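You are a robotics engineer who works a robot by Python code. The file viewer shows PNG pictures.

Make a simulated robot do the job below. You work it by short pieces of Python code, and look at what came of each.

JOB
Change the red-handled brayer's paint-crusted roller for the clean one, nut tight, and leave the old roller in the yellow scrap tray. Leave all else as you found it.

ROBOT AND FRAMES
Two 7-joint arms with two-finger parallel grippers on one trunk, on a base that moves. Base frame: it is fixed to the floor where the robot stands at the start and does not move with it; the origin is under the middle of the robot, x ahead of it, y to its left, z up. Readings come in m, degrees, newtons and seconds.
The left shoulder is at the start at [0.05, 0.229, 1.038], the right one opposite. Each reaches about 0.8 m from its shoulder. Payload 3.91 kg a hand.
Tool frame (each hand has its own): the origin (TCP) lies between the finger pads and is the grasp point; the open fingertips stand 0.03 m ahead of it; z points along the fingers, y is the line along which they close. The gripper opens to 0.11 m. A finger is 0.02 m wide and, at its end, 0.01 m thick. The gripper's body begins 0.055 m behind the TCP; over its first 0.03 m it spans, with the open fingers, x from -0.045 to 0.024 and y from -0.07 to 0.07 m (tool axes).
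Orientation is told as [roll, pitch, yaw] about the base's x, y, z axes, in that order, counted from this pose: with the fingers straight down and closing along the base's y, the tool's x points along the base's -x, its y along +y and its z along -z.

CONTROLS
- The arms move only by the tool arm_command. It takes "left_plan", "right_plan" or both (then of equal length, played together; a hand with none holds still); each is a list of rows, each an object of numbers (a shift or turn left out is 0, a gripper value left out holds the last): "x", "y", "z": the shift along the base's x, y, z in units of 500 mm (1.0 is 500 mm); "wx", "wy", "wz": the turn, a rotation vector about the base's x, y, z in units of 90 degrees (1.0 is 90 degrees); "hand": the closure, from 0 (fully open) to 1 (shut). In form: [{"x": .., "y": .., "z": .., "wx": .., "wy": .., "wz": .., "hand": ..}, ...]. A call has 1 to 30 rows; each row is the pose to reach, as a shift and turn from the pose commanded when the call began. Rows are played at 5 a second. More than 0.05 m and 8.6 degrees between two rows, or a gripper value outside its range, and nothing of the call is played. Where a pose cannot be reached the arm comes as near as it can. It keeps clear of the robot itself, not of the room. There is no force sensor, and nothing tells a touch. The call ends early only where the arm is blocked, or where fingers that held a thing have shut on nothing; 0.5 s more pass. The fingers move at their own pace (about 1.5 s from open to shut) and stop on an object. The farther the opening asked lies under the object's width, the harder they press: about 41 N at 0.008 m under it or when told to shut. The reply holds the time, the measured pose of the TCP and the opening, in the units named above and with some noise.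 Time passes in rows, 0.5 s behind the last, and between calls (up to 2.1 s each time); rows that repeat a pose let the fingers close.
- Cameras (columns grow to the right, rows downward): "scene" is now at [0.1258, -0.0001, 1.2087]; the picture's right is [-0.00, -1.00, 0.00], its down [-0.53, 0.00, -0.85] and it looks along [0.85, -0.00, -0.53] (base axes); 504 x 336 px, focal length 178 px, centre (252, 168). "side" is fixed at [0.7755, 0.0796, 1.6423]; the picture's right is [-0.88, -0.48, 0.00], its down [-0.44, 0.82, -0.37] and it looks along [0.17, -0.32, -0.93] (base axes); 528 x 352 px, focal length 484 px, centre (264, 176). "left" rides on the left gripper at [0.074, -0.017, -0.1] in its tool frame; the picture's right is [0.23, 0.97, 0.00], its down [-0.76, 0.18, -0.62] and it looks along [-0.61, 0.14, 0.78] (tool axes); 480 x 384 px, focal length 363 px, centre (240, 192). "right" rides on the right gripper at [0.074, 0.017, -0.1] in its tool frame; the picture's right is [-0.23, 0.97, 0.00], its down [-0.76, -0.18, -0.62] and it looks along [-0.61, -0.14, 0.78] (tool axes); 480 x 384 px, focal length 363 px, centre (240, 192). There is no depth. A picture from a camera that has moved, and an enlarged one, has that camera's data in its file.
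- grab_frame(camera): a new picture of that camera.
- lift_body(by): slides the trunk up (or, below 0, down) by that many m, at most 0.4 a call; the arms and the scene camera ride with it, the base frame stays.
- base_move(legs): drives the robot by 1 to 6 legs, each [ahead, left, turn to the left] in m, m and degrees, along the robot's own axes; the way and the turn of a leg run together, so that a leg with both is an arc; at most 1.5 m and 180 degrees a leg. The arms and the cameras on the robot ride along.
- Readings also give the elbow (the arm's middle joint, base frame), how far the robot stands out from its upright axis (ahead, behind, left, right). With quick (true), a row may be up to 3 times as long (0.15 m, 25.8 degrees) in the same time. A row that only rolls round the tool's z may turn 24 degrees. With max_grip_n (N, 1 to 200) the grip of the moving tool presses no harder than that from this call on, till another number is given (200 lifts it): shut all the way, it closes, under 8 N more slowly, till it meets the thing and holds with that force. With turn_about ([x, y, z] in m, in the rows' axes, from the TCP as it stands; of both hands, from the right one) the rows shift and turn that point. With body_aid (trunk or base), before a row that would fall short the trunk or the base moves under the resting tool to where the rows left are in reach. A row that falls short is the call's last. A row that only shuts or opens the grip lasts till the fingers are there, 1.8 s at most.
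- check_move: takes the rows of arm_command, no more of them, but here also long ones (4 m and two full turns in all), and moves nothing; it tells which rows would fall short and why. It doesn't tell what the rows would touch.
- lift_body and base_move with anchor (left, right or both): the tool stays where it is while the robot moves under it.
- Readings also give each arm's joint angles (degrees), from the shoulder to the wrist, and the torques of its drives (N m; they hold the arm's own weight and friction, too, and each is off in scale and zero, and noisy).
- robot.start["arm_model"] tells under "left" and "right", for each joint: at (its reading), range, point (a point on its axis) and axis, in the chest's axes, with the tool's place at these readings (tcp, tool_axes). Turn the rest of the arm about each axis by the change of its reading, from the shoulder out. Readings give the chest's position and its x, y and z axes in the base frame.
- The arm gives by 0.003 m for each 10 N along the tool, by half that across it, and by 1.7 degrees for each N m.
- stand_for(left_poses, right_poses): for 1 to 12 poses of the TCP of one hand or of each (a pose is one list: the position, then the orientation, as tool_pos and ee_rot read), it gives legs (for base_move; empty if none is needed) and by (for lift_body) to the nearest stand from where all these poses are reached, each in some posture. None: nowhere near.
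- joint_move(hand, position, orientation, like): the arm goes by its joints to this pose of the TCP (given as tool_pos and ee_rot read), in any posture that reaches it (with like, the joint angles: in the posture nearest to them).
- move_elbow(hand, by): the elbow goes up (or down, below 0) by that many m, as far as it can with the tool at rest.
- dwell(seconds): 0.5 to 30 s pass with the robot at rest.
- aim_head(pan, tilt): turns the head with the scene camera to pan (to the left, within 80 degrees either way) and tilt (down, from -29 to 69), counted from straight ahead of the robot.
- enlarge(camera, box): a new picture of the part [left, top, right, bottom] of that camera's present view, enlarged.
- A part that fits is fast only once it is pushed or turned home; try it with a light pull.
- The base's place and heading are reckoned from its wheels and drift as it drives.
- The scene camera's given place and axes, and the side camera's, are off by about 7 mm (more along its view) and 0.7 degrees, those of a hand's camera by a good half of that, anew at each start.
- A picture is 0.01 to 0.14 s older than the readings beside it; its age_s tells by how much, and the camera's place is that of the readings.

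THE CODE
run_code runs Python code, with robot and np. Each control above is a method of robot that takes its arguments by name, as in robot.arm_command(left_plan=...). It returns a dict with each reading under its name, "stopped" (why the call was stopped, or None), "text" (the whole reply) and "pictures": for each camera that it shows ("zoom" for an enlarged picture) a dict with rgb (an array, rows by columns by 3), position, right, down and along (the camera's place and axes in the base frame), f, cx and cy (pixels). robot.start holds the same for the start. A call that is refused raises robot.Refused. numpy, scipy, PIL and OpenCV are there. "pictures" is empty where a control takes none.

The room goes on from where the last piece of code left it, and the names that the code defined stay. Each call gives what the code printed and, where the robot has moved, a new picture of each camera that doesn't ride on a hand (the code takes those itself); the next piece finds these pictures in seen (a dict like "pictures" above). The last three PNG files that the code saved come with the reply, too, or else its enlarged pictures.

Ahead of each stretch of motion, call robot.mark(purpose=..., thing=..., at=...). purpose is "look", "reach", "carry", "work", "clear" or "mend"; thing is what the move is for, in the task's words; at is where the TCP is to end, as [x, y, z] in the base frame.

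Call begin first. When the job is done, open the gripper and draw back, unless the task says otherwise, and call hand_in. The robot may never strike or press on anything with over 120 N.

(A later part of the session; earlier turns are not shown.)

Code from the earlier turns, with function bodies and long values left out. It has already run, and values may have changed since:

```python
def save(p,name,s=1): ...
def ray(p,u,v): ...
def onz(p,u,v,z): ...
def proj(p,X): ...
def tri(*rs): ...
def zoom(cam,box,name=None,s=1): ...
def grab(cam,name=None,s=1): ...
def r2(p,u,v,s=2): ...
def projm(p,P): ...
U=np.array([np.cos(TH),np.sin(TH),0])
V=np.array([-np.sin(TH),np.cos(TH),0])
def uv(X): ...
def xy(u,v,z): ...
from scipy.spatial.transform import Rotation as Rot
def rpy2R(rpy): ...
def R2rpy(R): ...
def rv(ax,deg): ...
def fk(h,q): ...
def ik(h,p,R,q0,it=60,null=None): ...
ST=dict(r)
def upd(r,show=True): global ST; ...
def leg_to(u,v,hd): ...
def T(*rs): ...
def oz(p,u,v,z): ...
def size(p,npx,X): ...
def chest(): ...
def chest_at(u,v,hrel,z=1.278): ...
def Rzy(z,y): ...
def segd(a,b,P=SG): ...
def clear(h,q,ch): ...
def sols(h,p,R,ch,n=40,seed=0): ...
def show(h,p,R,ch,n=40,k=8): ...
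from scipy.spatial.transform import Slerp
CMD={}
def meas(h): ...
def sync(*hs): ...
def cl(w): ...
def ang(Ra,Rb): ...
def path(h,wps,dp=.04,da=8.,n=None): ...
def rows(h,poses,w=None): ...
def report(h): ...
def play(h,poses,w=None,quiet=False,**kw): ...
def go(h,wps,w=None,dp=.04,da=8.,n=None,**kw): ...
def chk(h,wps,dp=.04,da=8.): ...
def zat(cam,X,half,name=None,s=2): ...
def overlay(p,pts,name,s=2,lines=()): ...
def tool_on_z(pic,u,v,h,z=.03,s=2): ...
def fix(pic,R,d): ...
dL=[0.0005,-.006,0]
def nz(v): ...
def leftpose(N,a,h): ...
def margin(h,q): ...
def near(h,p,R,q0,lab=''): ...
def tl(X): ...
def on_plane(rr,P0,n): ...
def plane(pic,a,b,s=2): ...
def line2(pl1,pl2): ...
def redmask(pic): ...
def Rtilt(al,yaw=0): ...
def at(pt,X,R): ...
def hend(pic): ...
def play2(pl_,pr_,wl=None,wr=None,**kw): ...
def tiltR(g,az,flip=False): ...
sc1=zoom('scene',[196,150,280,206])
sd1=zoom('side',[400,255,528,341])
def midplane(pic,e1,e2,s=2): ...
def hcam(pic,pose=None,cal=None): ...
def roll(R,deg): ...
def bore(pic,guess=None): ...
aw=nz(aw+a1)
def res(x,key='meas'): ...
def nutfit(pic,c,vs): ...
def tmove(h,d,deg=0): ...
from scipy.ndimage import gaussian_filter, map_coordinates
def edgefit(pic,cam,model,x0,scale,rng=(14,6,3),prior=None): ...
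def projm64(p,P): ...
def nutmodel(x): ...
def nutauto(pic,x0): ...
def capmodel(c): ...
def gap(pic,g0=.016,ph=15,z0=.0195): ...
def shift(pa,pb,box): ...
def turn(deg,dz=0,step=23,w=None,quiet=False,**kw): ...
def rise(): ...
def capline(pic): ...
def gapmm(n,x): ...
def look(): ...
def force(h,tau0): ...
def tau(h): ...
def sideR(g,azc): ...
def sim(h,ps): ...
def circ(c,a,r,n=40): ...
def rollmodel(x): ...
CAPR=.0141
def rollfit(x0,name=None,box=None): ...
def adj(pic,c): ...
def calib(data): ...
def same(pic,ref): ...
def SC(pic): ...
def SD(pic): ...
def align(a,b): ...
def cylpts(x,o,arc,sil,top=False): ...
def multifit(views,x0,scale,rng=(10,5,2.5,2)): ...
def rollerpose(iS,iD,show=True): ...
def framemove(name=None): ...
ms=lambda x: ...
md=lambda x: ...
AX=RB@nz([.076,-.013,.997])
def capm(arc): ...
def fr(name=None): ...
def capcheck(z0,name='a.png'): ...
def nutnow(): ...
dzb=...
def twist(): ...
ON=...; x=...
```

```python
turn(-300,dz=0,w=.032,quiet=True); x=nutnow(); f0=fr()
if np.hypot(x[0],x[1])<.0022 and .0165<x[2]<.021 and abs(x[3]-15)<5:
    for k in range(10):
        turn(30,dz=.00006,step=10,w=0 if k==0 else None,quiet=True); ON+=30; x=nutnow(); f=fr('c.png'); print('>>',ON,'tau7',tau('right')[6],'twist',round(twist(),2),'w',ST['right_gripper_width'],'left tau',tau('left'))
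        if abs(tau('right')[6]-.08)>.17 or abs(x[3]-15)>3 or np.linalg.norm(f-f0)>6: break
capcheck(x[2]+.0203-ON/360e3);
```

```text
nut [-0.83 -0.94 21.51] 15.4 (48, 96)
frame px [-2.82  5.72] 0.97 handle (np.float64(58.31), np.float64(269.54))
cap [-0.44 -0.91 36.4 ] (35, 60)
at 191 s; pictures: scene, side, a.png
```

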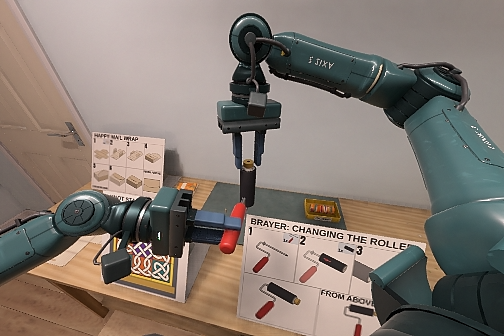

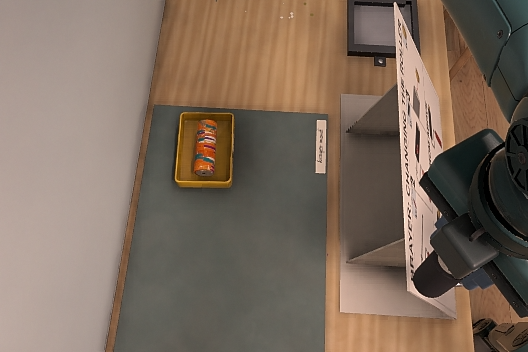

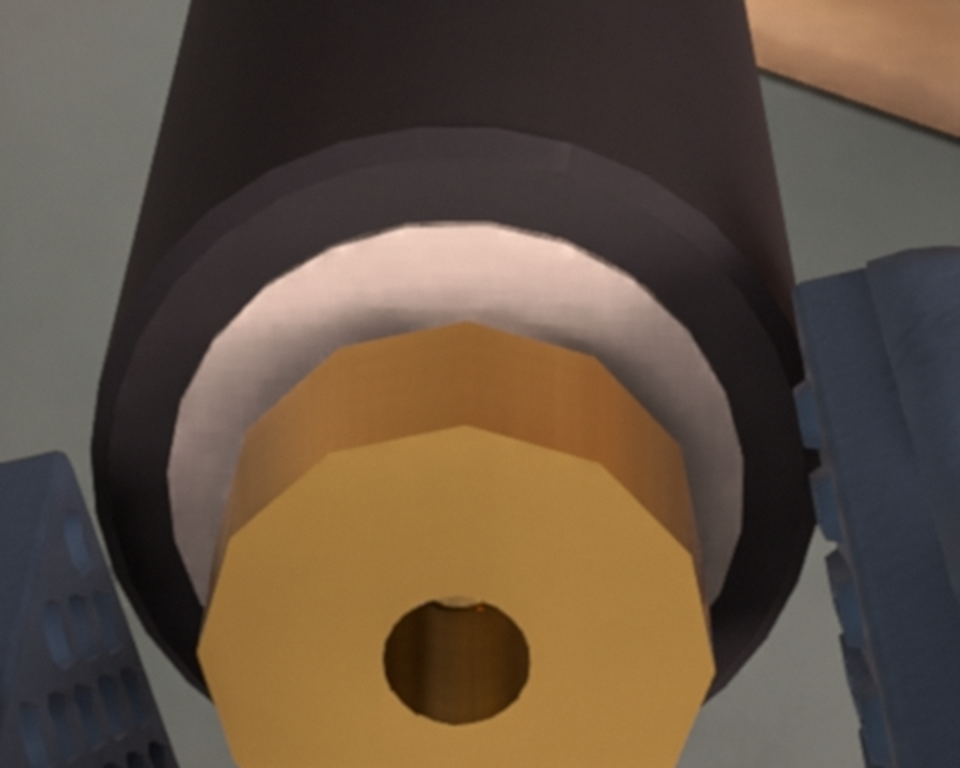

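```python
ps=tmove('right',[-.0003,-.0005,.0015]); play('right',[ps,ps],w=[None,0],quiet=True); x=nutnow(); f0=fr()
for k in range(10):
    turn(30,dz=.00006,step=10,quiet=True); ON+=30; x=nutnow(); f=fr('c.png'); print('>>',ON,'tau7',tau('right')[6],'twist',round(twist(),2),'w',ST['right_gripper_width'],'left tau',tau('left'))
    if abs(tau('right')[6]-.08)>.17 or abs(x[3]-15)>3 or np.linalg.norm(f-f0)>6: break
capcheck(x[2]+.0203-ON/360e3);
```

```text
nut [-0.87 -0.36 19.81] 15.7 (44, 96)
frame px [-3.18  5.6 ] 0.97 handle (np.float64(58.26), np.float64(269.48))
nut [-0.91 -0.37 19.82] 15.1 (53, 96)
frame px [-3.05  4.96] 0.97 handle (np.float64(58.18), np.float64(269.71))
>> 1350 tau7 0.12 twist 0.03 w 0.0215 left tau [10.74 -0.15  6.95  2.07  0.75  1.2   0.06]
nut [-0.96 -0.34 19.83] 15.4 (57, 96)
frame px [-2.96  4.3 ] 0.97 handle (np.float64(58.73), np.float64(269.05))
>> 1380 tau7 0.13 twist 0.05 w 0.0215 left tau [11.61 -0.92  6.78  1.29  0.84  1.25  0.08]
nut [-0.95 -0.27 19.71] 15.5 (50, 96)
frame px [-4.06  2.07] 0.97 handle (np.float64(58.97), np.float64(268.8))
>> 1410 tau7 0.06 twist -0.18 w 0.0212 left tau [10.88 -1.01  6.84  1.76  1.    1.04  0.02]
nut [-0.54 -0.18 19.  ] 14.3 (46, 96)
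frame px [-3.85  3.65] 0.97 handle (np.float64(58.43), np.float64(269.46))
>> 1440 tau7 0.19 twist -0.33 w 0.0213 left tau [11.34 -0.71  6.45  2.14  0.95  1.14  0.15]
nut [-0.74 -0.44 21.66] 17.2 (13, 96)
frame px [4.85 3.76] 0.96 handle (np.float64(59.48), np.float64(269.29))
>> 1470 tau7 0.32 twist -0.46 w 0.0214 left tau [11.67  0.08  6.42  1.7   0.63  1.32  0.25]
cap [ 7.5   2.62 14.28] (20, 45)
at 196 s; pictures: scene, side, c.png, a.png
```

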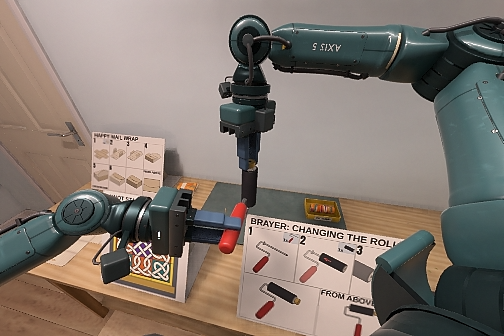

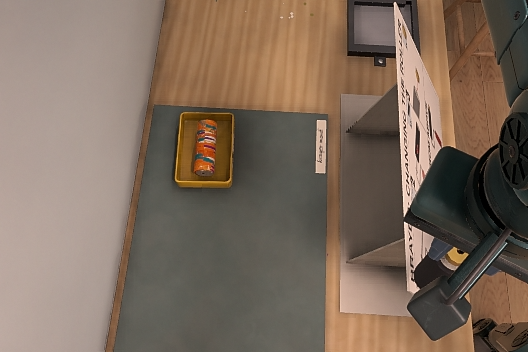

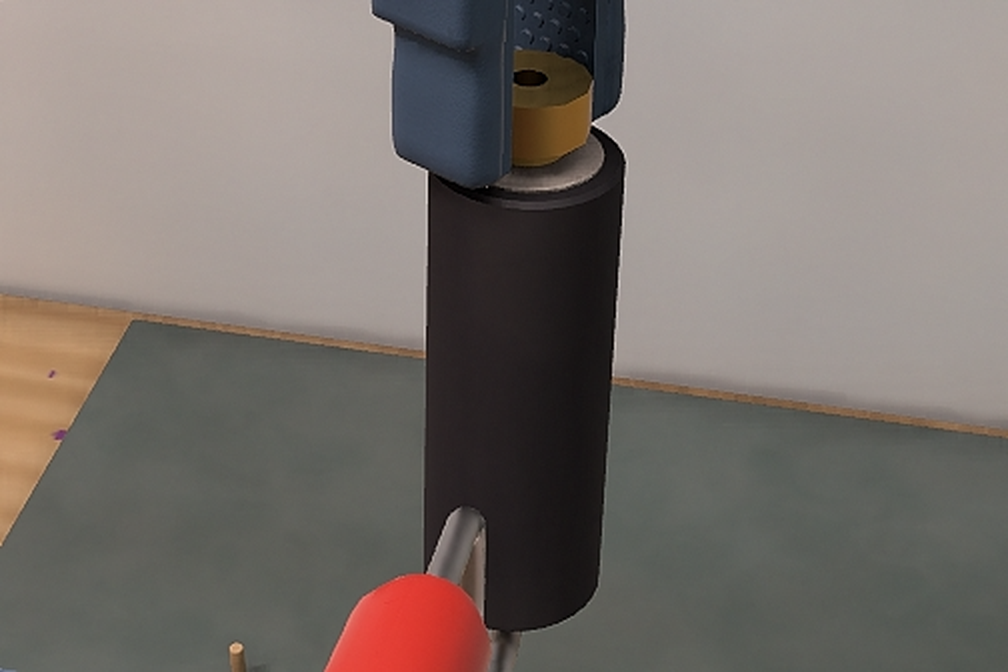

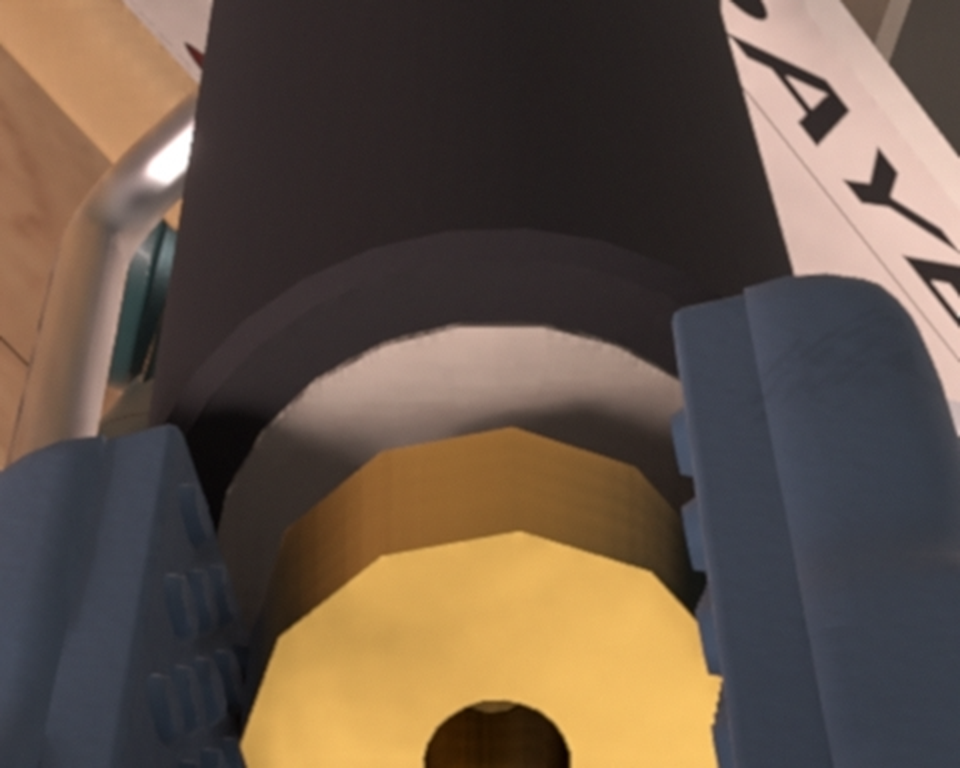

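```python
def nutsearch(name='a.png'):
    nn=zoom('right',[175,92,315,204]); cam=hcam(nn); a=gaussian_filter(np.asarray(nn['rgb']).astype(float)[...,0],1)
    sc_=gaussian_filter(a,38)-gaussian_filter(a,12); sc_[:70]=-99;sc_[-70:]=-99;sc_[:,:170]=-99;sc_[:,300:]=-99; v,u=np.unravel_index(sc_.argmax(),sc_.shape); best=None
    for ph in(5,15,25):
        x,q=nutauto(nn,[*onz(cam,u,v,.0195),ph])
        if best is None or q[0]>best[1][0]: best=(x,q)
    x,q=best; overlay(cam,nutmodel(x)[0][::4],name); print('nut',np.round(x[:3]*1e3,2),round(x[3],1),q); return x
x=nutsearch(); sN1=zoom('scene',[227,150,269,178])
play('right',[CMD['right']],w=.032); x=nutsearch('b.png'); fr(); sN2=zoom('scene',[227,150,269,178],'c.png',2)
```

```text
nut [-4.31  0.02 17.76] 17.5 (49, 96)
t 196.8 right stop=None uv [ 0.5852 -0.3598  1.2507] err mm [1.1 0.3 1.8] deg 0.3 w 0.0325
   q [126.3, 43.6, -105.8, 105.0, -58.2, 91.8, 33.3] tau [11.31, -1.51, 5.64, -2.62, 0.01, -0.07, 0.09] elb [ 0.614 -0.661  1.413] chest z 1.2771 {'up': 0.241, 'fore': 0.298, 'hand': 0.213, 'body': 0.218, 'cam': 0.261}
nut [-2.2   1.6  18.71] 15.9 (45, 96)
frame px [2.89 3.9 ] 0.97 handle (np.float64(59.01), np.float64(269.74))
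at 197 s; pictures: scene, side, a.png, b.png, c.png
```

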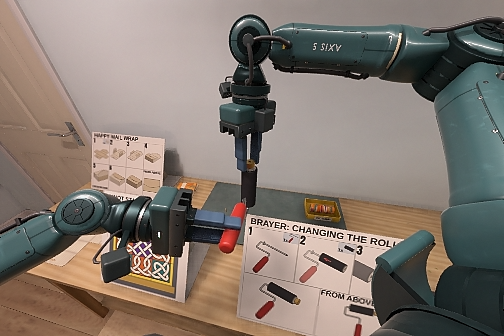

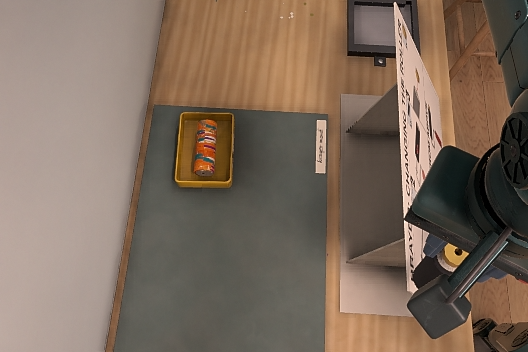

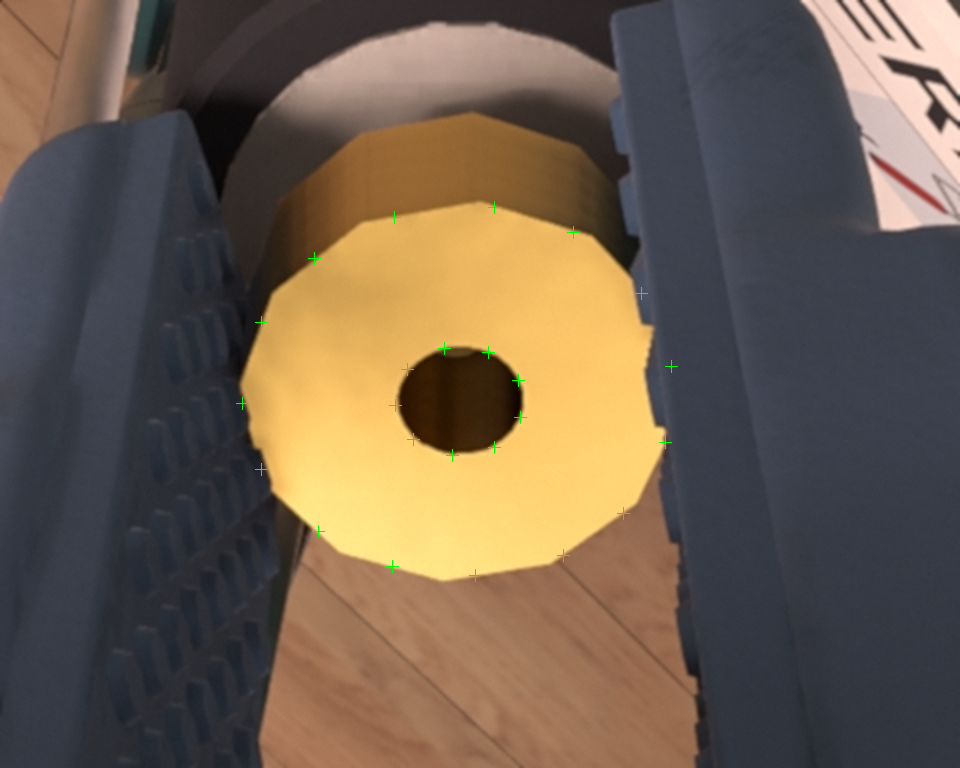

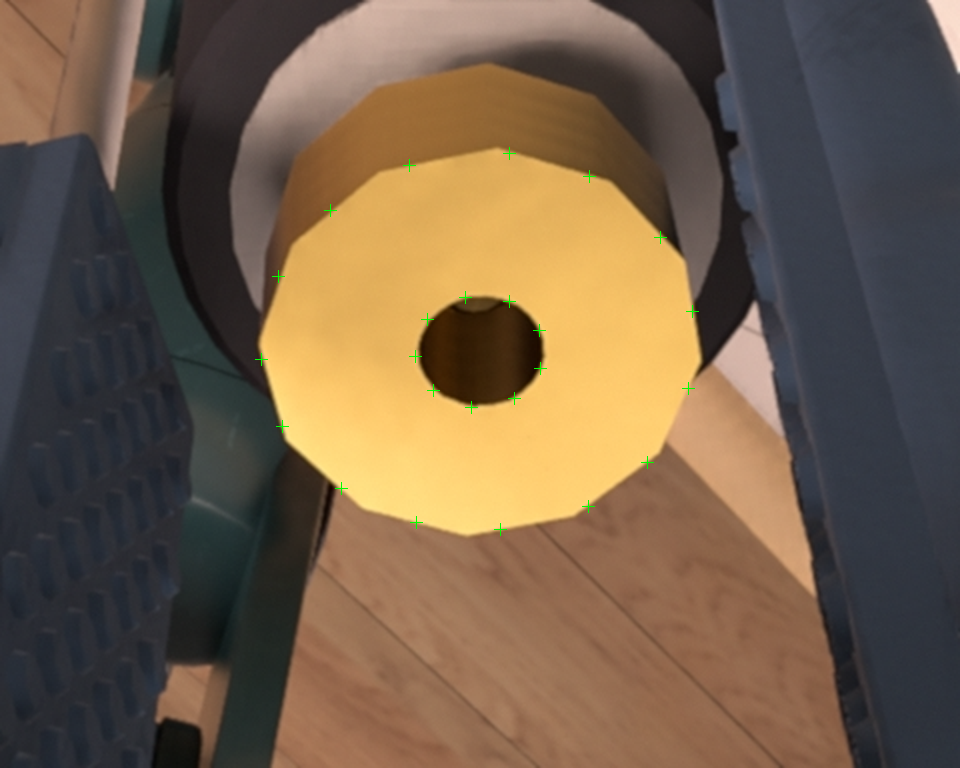

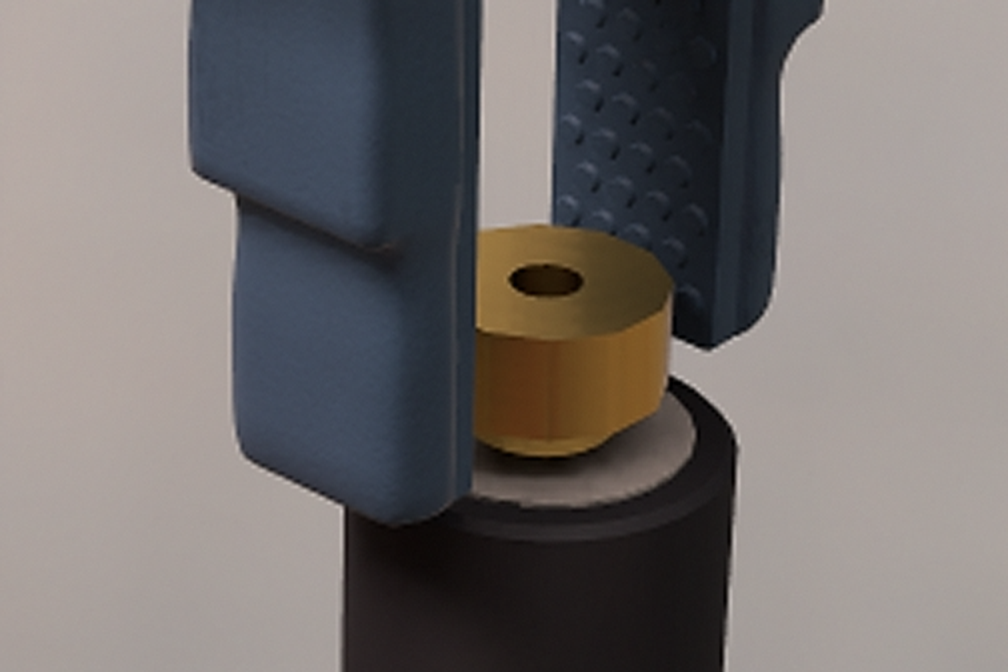

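```python
ps=tmove('right',[-.0019,.0013,.0003],1); play('right',[ps,ps],w=[None,0],quiet=True); x=nutsearch(); fr()
for k in range(2):
    turn(5,step=2.5,quiet=True); x=nutsearch(); f=fr('c.png'); print('>>',5*(k+1),'tau7',tau('right')[6],'twist',round(twist(),2),'w',ST['right_gripper_width'],'left tau',tau('left'))
    if abs(x[0])>.003: break
```

```text
nut [-0.96 -0.   19.21] 14.9 (47, 96)
frame px [2.71 4.53] 0.97 handle (np.float64(59.41), np.float64(269.08))
nut [-1.24  0.05 18.8 ] 11.9 (44, 96)
frame px [4.29 6.12] 0.94 handle (np.float64(59.14), np.float64(269.9))
>> 5 tau7 0.51 twist -0.52 w 0.0215 left tau [11.22 -0.83  7.29  1.93  0.84  1.37  0.  ]
nut [-1.89  0.08 18.69] 7.9 (45, 96)
frame px [5.26 6.78] 0.93 handle (np.float64(59.58), np.float64(269.54))
>> 10 tau7 0.49 twist -1.03 w 0.0214 left tau [11.74 -0.7   6.89  1.84  0.65  1.55  0.09]
at 199 s; pictures: scene, side, a.png, c.png
```

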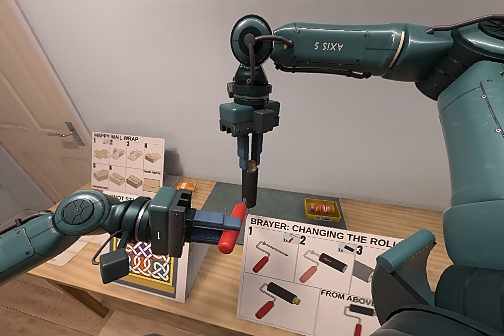

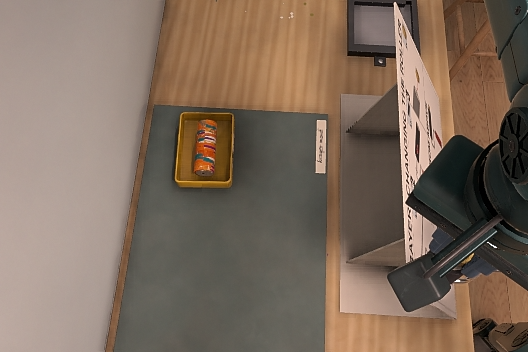

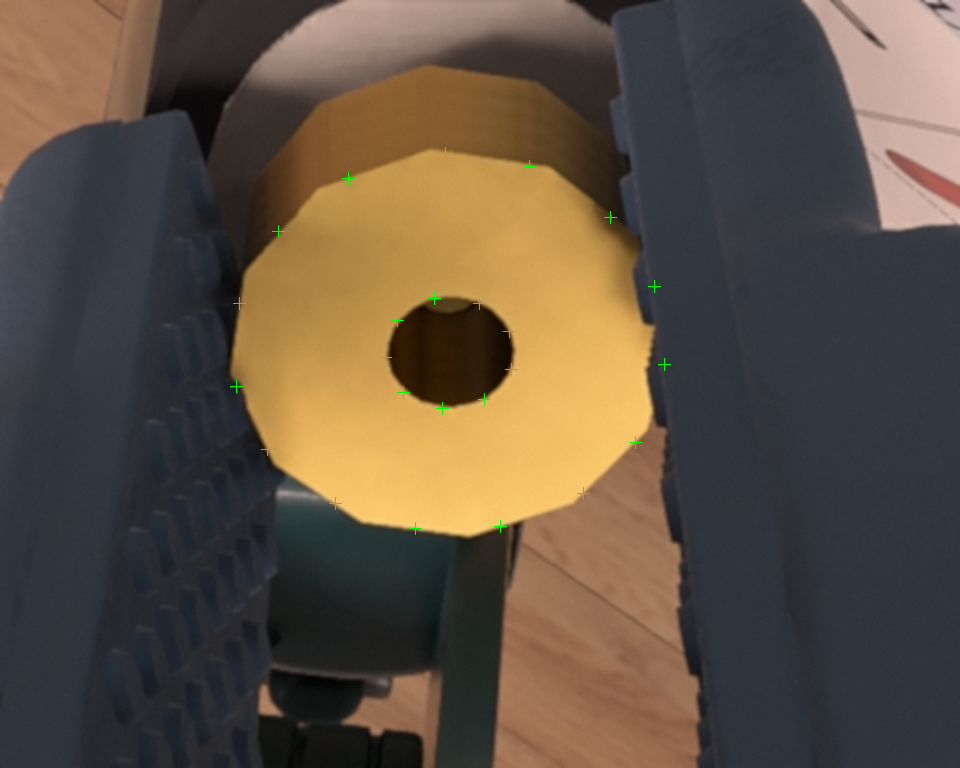

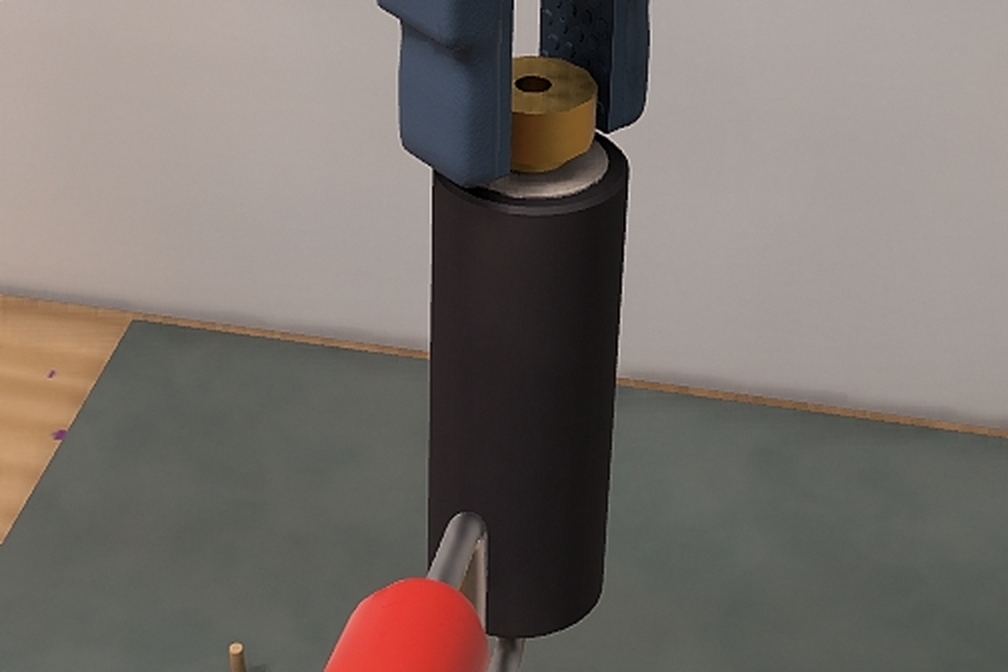

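```python
c,Rc=chest(); p,R=CMD['right']
park=(c+Rc@np.array([.35,-.24,.04]),R)
robot.mark(purpose='clear',thing='nut',at=list(park[0]))
ps=[CMD['right']]+path('right',[(p+.04*AX,R),park],dp=.03)
print(robot.check_move(right_plan=rows('right',ps))['text'])
play('right',ps,w=[.04]+[.08]*(len(ps)-1))
fS=zoom('scene',[196,150,304,222],'a.png',2); fD=zoom('side',[400,222,528,307],'b.png',2); zoom('scene',[235,152,265,172],'c.png',2); fS2=zoom('scene',[180,160,300,260]); report('left')
```

```text
every row is in reach
t 200.8 right stop=None uv [ 0.5842 -0.4498  1.3146] err mm [ 2.5 -1.4 -2.3] deg 0.14 w 0.0794
   q [137.3, 56.3, -103.7, 109.5, -52.2, 104.7, 41.5] tau [8.42, -4.85, 4.78, -3.18, 0.11, 0.03, 0.12] elb [ 0.594 -0.738  1.416] chest z 1.2781 {'up': 0.245, 'fore': 0.296, 'hand': 0.279, 'body': 0.283, 'cam': 0.323}
t 200.8 left stop=None uv [ 0.4412 -0.3463  1.1845] err mm [ 0.6 -1.  -1.7] deg 0.18 w 0.0253
   q [67.5, 33.5, -73.8, 117.4, 127.3, -42.1, 38.8] tau [11.61, -0.82, 6.39, 2.09, 0.71, 0.98, -0.07] elb [0.162 0.015 1.177] chest z 1.2781 {'up': 0.362, 'fore': 0.2, 'hand': 0.176, 'body': 0.148, 'cam': 0.264}
at 201 s; pictures: scene, side, a.png, b.png, c.png
```

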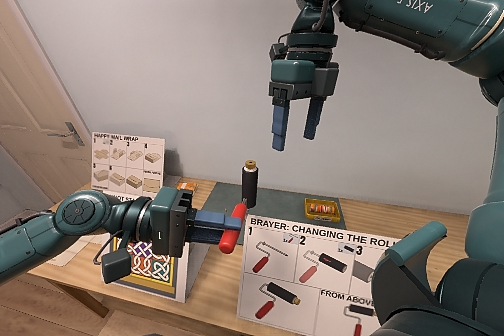

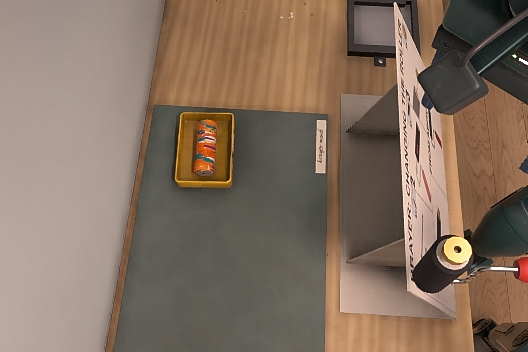

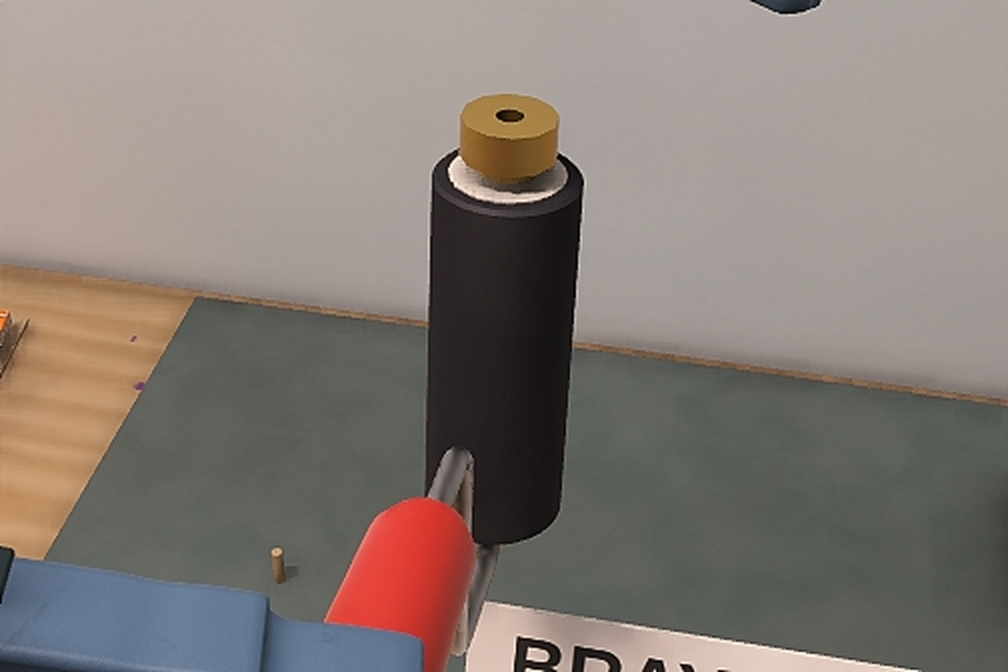

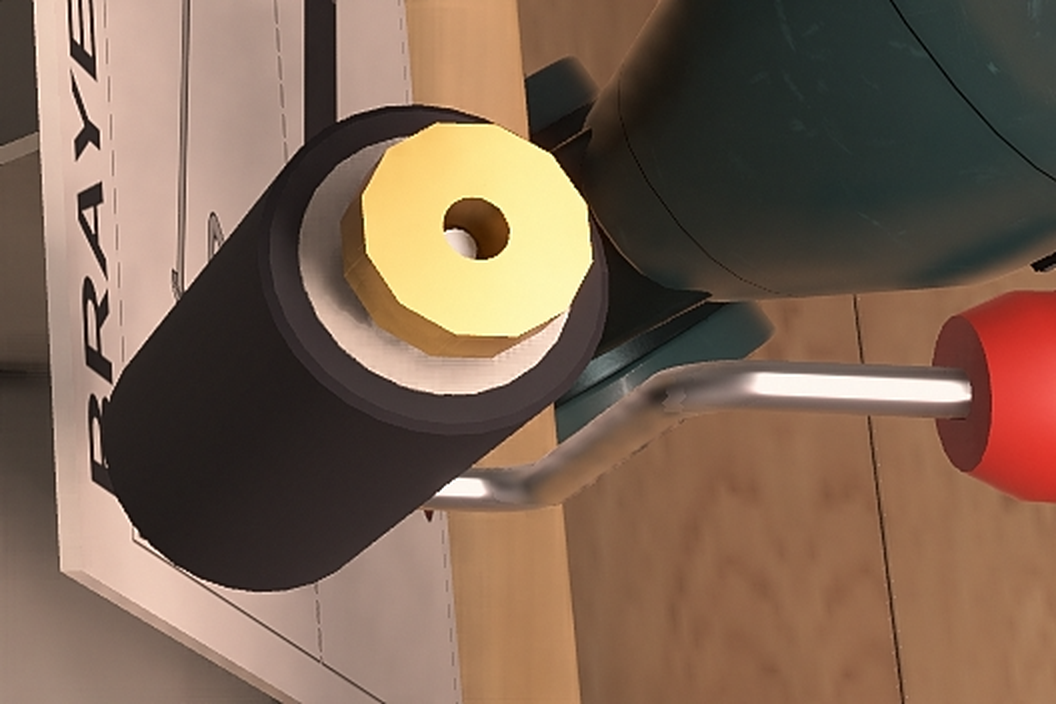

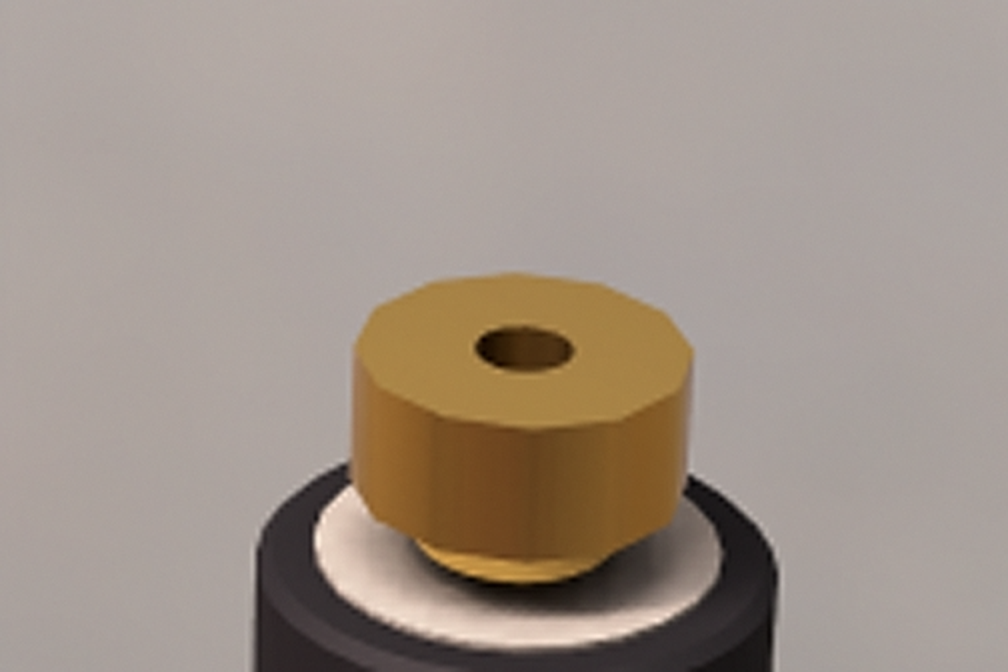

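```python
cs,cd=SC(fS),SD(fD)
NF,e=tri(r2(cs,510,116),r2(cd,477,229)); print(uv(NF),e)
ms=lambda x:cylpts(x,cs['position'],(10,75),[(-1,.02,.095),(1,.003,.095)]); md=lambda x:cylpts(x,cd['position'],(-40,70),[(1,.003,.05),(-1,.003,.09)])
x,q=multifit([(cs,ms),(cd,md)],[*(NF-.115*nz(AX+.015*U-.02*V)),.015,-.02,.0178],[1e-3]*3+[.01,.01,1e-3]); AF=nz(NF-x[:3]); print(uv(AF),np.linalg.norm(NF-x[:3]),q)
def seat(cam,N,a):
    w=cam['position']-N; w=nz(w-a*(w@a)); sd=np.cross(a,w); t=np.radians(np.linspace(-80,80,50))[:,None]
    return lambda y:(N-y[0]*a+y[1]*U+y[2]*V+CAPR*(np.cos(t)*w+np.sin(t)*sd),-np.sin(t)*w+np.cos(t)*sd)
print('seat now',multifit([(cs,seat(cs,NF,AF)),(cd,seat(cd,NF,AF))],[.016,0,0],[1e-3]*3,rng=(5,3,2))[0]*1e3)
c0,d0=SC(sc1),SD(sd1); Ns,e=tri(r2(c0,524,114),r2(d0,615,160))
print('seat at start',multifit([(c0,seat(c0,Ns,aw)),(d0,seat(d0,Ns,aw))],[.016,0,0],[1e-3]*3,rng=(4,3,2))[0]*1e3)
p,R=meas('left'); aB=R.T@AF; RCEN=R.T@(NF-.066*AF-p); HP=np.array([0,0,.017]); hB=nz(RCEN-HP); hB=nz(hB-aB*(hB@aB)); print(aB,RCEN,hB)
RF=np.array([-V,U,np.cross(-V,U)]).T@np.array([aB,hB,np.cross(aB,hB)]); print('flat tool z',uv(RF[:,2]),uv(RF[:,1]))
for pit in(0,8,14):
    Rr=rv(V,pit)@RF; pp=at(HP,xy(.735,-.40,.826),Rr)[0]
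    print(pit,uv(Rr[:,2]),'tips',[round(uv(pp+Rr@np.array([sx*.01,sy*.021,.03]))[2],4) for sx in(-1,1) for sy in(-1,1)]); show('left',pp,Rr,chest_at(.174,-.405,-25),n=24,k=3)
```

```text
[ 0.5835 -0.3632  1.23  ] [0.0002064910488214661, 0.00020649104882142853]
[ 0.1058 -0.0195  0.9942] 0.11353820431592808 (175, 180)
seat now [15.2103  0.3979 -0.3565]
seat at start [15.7818 -0.0791 -0.6116]
[-0.0537 -0.9766 -0.2084] [-0.1274  0.0013  0.0522] [-0.9647 -0.0031  0.2633]
flat tool z [ 0.2633  0.2084 -0.9419] [-0.0031  0.9766  0.2152]
0 [ 0.2633  0.2084 -0.9419] tips [np.float64(0.8118), np.float64(0.8209), np.float64(0.8067), np.float64(0.8157)]
   [  21.  -14.    9.   78.  147.   86. -162.] elb [ 0.4  -0.34  1.  ] {'up': 0.07, 'fore': -0.04, 'hand': 0.068, 'body': 0.094, 'cam': 0.01}
   [ 27.  16. -32.  78.   7. -94.  48.] elb [ 0.48 -0.22  1.02] {'up': 0.011, 'fore': -0.01, 'hand': 0.068, 'body': 0.094, 'cam': 0.01}
   [  90.   17. -147.   78.  -97.   47.  -86.] elb [ 0.62 -0.27  1.26] {'up': 0.157, 'fore': 0.04, 'hand': 0.068, 'body': 0.094, 'cam': 0.01}
8 [ 0.1297  0.2084 -0.9694] tips [np.float64(0.8101), np.float64(0.8191), np.float64(0.8077), np.float64(0.8167)]
   [  27.  -15.   14.   72.  147.   91. -167.] elb [ 0.42 -0.35  1.02] {'up': 0.057, 'fore': -0.041, 'hand': 0.091, 'body': 0.106, 'cam': 0.027}
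   [ 29. -21.  23.  72. -42. -88.   9.] elb [ 0.41 -0.38  1.03] {'up': 0.07, 'fore': -0.042, 'hand': 0.091, 'body': 0.106, 'cam': 0.027}
   [  90.   16. -147.   72.  -81.   47. -103.] elb [ 0.62 -0.28  1.26] {'up': 0.155, 'fore': 0.059, 'hand': 0.091, 'body': 0.106, 'cam': 0.027}
14 [ 0.0276  0.2084 -0.9777] tips [np.float64(0.8091), np.float64(0.8179), np.float64(0.8087), np.float64(0.8175)]
   [  31.  -15.   18.   66.  146.   95. -169.] elb [ 0.44 -0.36  1.03] {'up': 0.047, 'fore': -0.044, 'hand': 0.103, 'body': 0.115, 'cam': 0.041}
   [ 34. -21.  29.  66. -44. -91.   6.] elb [ 0.43 -0.39  1.04] {'up': 0.06, 'fore': -0.042, 'hand': 0.103, 'body': 0.115, 'cam': 0.041}
   [  89.  -23.  147.   66.   40.   38. -172.] elb [ 0.53 -0.44  1.26] {'up': 0.14, 'fore': 0.039, 'hand': 0.103, 'body': 0.115, 'cam': 0.041}
at 201 s; pictures: none, as the robot has not moved
```

```python
RL=rv(V,12)@RF; PL=at(HP,xy(.738,-.402,.828),RL)[0]
robot.mark(purpose='carry',thing='red-handled brayer',at=list(PL))
c,Rc=chest(); wl=[(c+Rc@np.array([.42,.13,-.005]),CMD['left'][1])]
t=chk('left',wl,dp=.028)
if 'every row' in t:
    go('left',wl,dp=.028); print(hend(grab('left')))
    if ST['left_elbow'][2]>1.19:
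        upd(robot.base_move(legs=[leg_to(.17,-.405,-.1)])); upd(robot.aim_head(pan=15,tilt=40)); sync()
        za=zoom('scene',[150,160,300,260],'a.png',2); print(hend(grab('left')))
```

```text
9 rows: every row is in reach
t 203.1 left stop=None uv [ 0.4134 -0.1112  1.2721] err mm [-0.4  0.6 -1. ] deg 0.18 w 0.0253
   q [72.5, 50.2, -56.8, 92.6, 150.4, -82.1, 25.3] tau [12.99, 0.6, 6.48, 1.56, 1.33, 0.73, 0.0] elb [0.08  0.046 1.225] chest z 1.2759 {'up': 0.454, 'fore': 0.282, 'hand': 0.244, 'body': 0.21, 'cam': 0.331}
(np.float64(53.81), np.float64(270.1))
t 206.2 stopped None
left [0.7425, -0.1638, 1.274] uv [ 0.6045 -0.4612  1.274 ] [-75.3, 2.4, -22.8] w 0.0253 q [72.5, 50.1, -56.9, 92.6, 150.4, -82.1, 25.3] elb [ 0.594  -0.0986  1.2246]
right [0.6716, -0.5358, 1.3152] uv [ 0.3836 -0.7688  1.3152] [-3.8, -2.0, -165.7] w 0.0794 q [137.3, 56.0, -103.7, 109.2, -52.0, 104.9, 41.4] elb [ 0.1297 -0.9092  1.4105]
base [0.3222, -0.2934, -0.2] chest uv [ 0.1682 -0.4024  1.2766] out [0.548, 0.295, 0.529, 0.542]
t 207.7 stopped None
left [0.7428, -0.1639, 1.2738] uv [ 0.6047 -0.4614  1.2738] [-75.3, 2.4, -22.8] w 0.0253 q [72.5, 50.1, -56.9, 92.6, 150.4, -82.1, 25.3] elb [ 0.594  -0.0986  1.2246]
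right [0.6719, -0.5358, 1.3151] uv [ 0.3839 -0.7689  1.3151] [-3.9, -2.2, -165.6] w 0.0794 q [137.3, 56.0, -103.7, 109.2, -52.0, 104.9, 41.4] elb [ 0.1297 -0.9092  1.4105]
base [0.3222, -0.2934, -0.2] chest uv [ 0.1685 -0.4026  1.2766] out [0.548, 0.295, 0.529, 0.542]
(np.float64(61.27), np.float64(269.61))
at 208 s; pictures: scene, side, a.png
```

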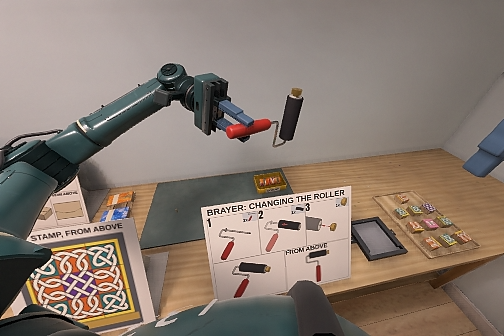

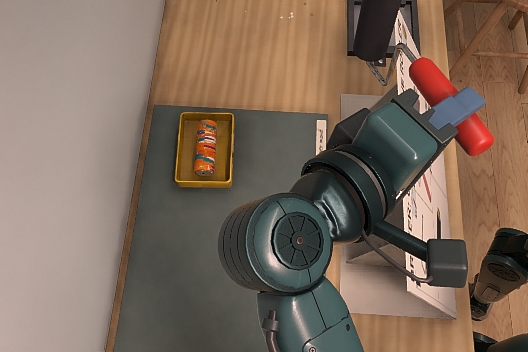

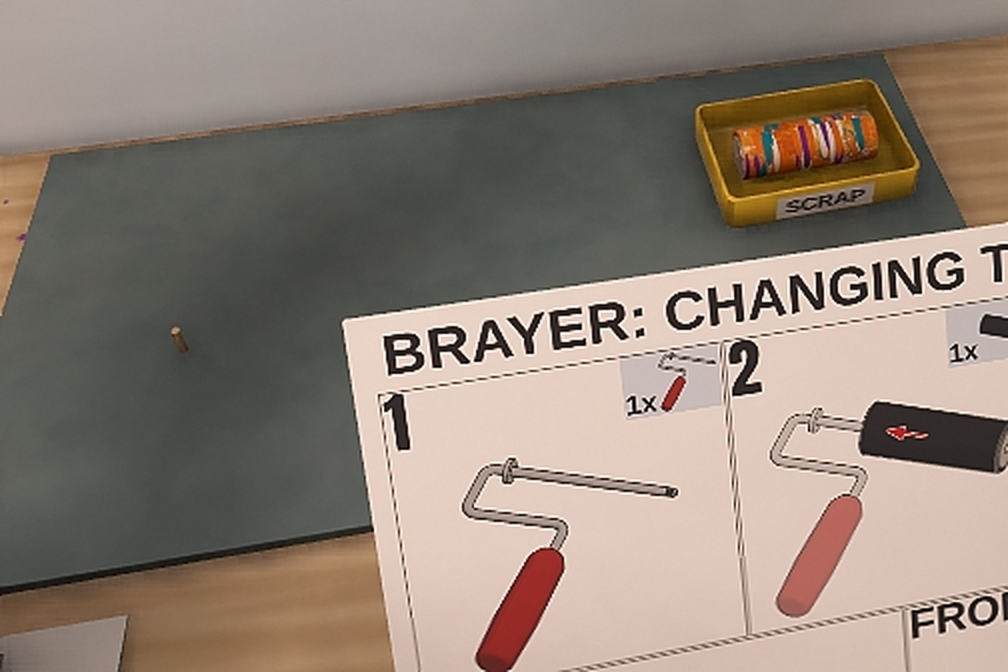

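```python
print('sign',oz(za,342,319,1.07),'peg',oz(za,184,350,.812),'mat',oz(za,50,155,.812),oz(za,884,55,.812))
R0_=CMD['left'][1]; sl=Slerp([0,1],Rot.from_matrix([R0_,RL]))
wps=[(xy(.73,-.425,1.23),sl(.35).as_matrix()),(xy(.765,-.41,1.12),sl(.75).as_matrix()),(xy(.762,-.41,1.02),RL)]
t=chk('left',wps,dp=.022,da=5.5)
if 'every row' in t: go('left',wps,dp=.022,da=5.5)
L30=grab('left','a.png',2); print(hend(L30))
```

```text
sign [ 0.5832 -0.3537  1.07  ] peg [ 0.7877 -0.2029  0.812 ] mat [ 0.9847 -0.0819  0.812 ] [ 0.9859 -0.7203  0.812 ]
18 rows: every row is in reach
t 211.9 left stop=None uv [ 0.7606 -0.4108  1.0198] err mm [-0.9 -1.3 -0.2] deg 0.32 w 0.0255
   q [84.8, 34.8, -94.9, 77.1, 79.9, -91.0, 65.6] tau [14.97, 0.32, 6.16, 0.66, -0.26, -0.04, 0.18] elb [ 0.616 -0.181  1.25 ] chest z 1.2764 {'up': 0.131, 'fore': 0.137, 'hand': 0.133, 'body': 0.145, 'cam': 0.07}
(np.float64(105.9), np.float64(268.88))
at 212 s; pictures: scene, side, a.png
```

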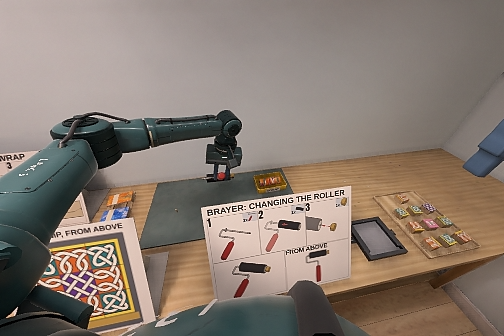

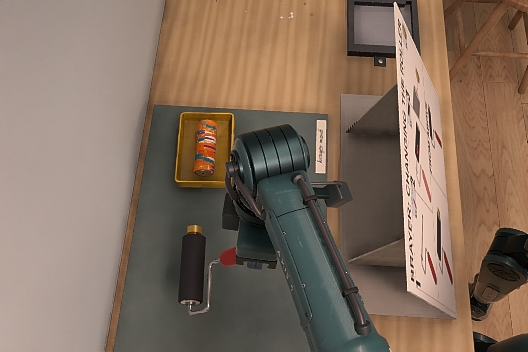

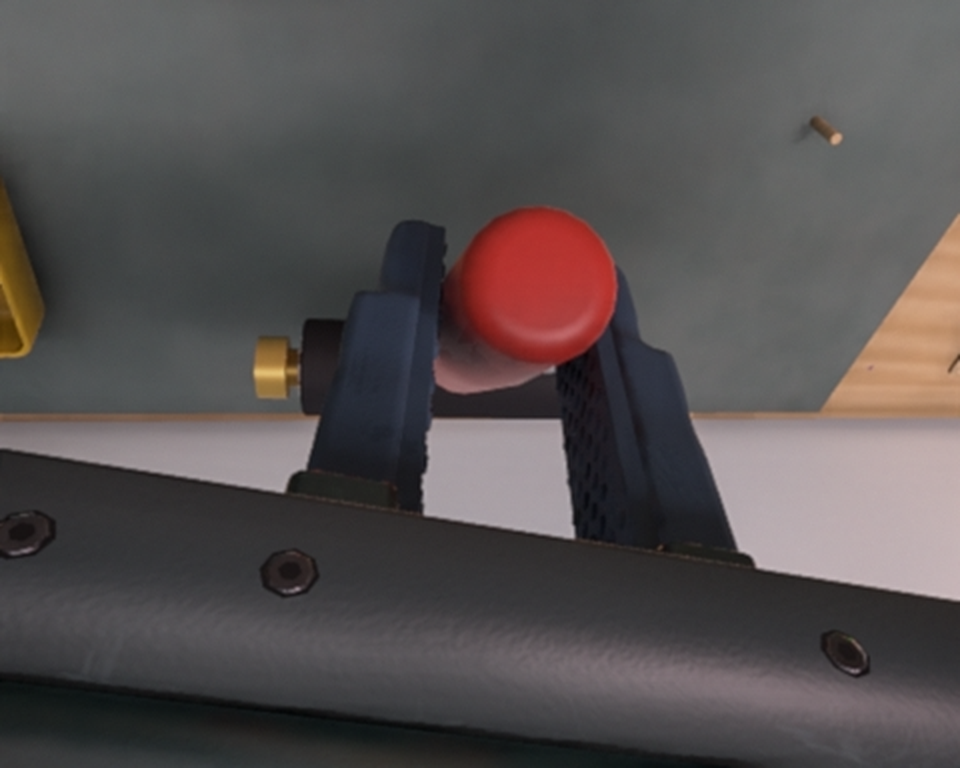

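```python
p,R=meas('left'); L31=grab('left'); S31=zoom('side',[160,215,270,325],'b.png',2); lz=zoom('left',[115,140,300,230],'a.png',2)
```

```text
at 212 s; pictures: b.png, a.png
```

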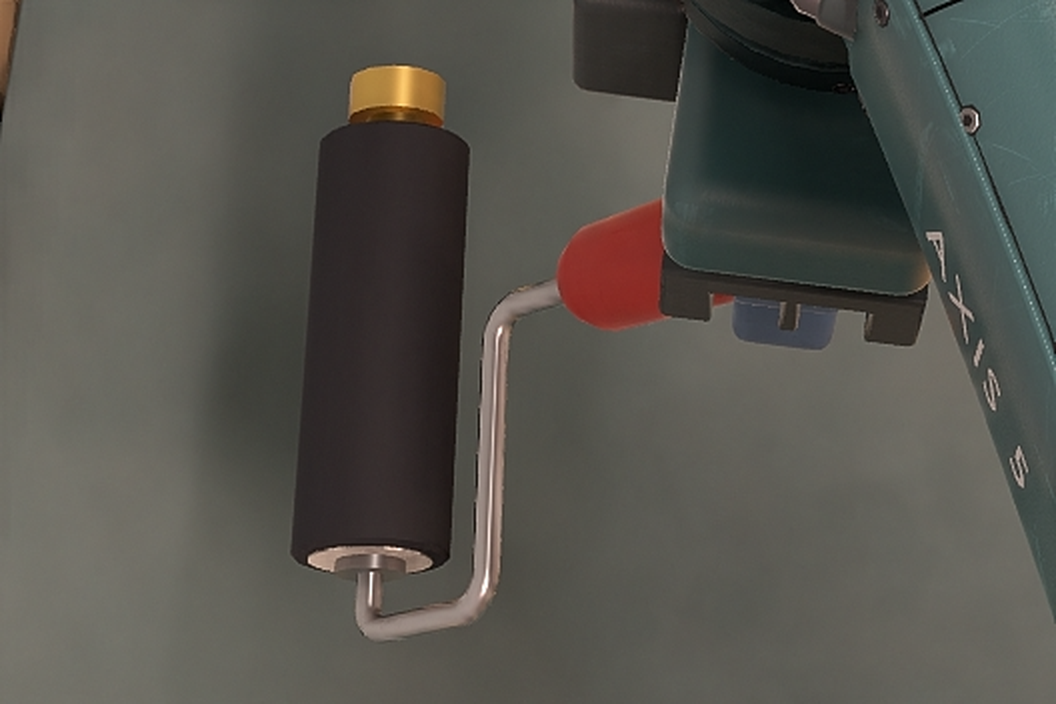

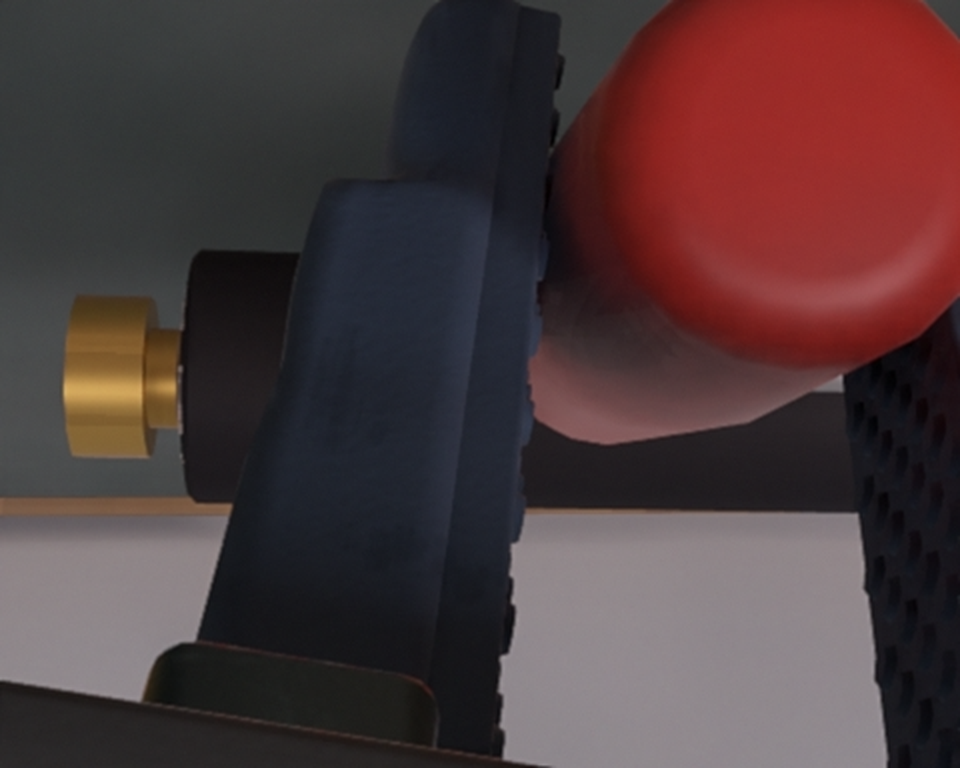

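```python
Nn_,e=tri(r2(fix(lz,R,dL),110,377),r2(SD(S31),397,93)); HPw=p+R@HP; d=uv(Nn_-HPw); th0=np.degrees(np.arctan2(-d[2],d[0])); print(uv(Nn_),e,d,th0,np.hypot(d[0],d[2]))
upd(robot.move_elbow(hand='left',by=.06),False); report('left')
def arc(th_,ua,dz=0): a=np.radians(th_); return at(HP,xy(ua-.129*np.cos(a),-.405,.828+dz+.129*np.sin(a)),RL)
wps=[arc(th0,.855,.012),arc(th0-8,.86),arc(22,.864),arc(10,.866),arc(3,.866)]
print([uv(w[0]) for w in wps])
t=chk('left',wps,dp=.016)
if 'every row' in t: go('left',wps,dp=.016)
L32=grab('left','a.png',2); zoom('side',[160,215,300,325],'b.png',2);
```

```text
[ 0.8645 -0.452   0.9018] [0.0007684180720507327, 0.0007684180720507629] [ 0.1028 -0.0446 -0.1014] 44.60880234245857 0.14442289917269865
t 213.0 left stop=None uv [ 0.7607 -0.4113  1.0194] err mm [-0.6 -1.7 -0.6] deg 0.17 w 0.0255
   q [99.9, 30.4, -120.6, 77.0, 96.7, -77.4, 66.2] tau [15.92, -1.03, 5.32, -1.43, -0.25, -0.23, 0.17] elb [ 0.62  -0.205  1.317] chest z 1.2762 {'up': 0.186, 'fore': 0.164, 'hand': 0.132, 'body': 0.144, 'cam': 0.069}
[array([ 0.7621, -0.4085,  0.9472]), array([ 0.7554, -0.4085,  0.9215]), array([ 0.7433, -0.4085,  0.8929]), array([ 0.7379, -0.4085,  0.867 ]), array([ 0.7361, -0.4085,  0.8513])]
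11 rows: every row is in reach
t 215.7 left stop=None uv [ 0.7366 -0.4082  0.8503] err mm [ 0.3  0.5 -1. ] deg 0.86 w 0.0255
   q [81.2, 23.6, -125.1, 66.7, 89.0, -61.8, 70.8] tau [14.69, -1.21, 4.08, -0.87, 0.02, 0.39, -0.21] elb [ 0.616 -0.236  1.22 ] chest z 1.2761 {'up': 0.111, 'fore': 0.06, 'hand': 0.103, 'body': 0.117, 'cam': 0.041}
at 216 s; pictures: scene, side, a.png, b.png
```

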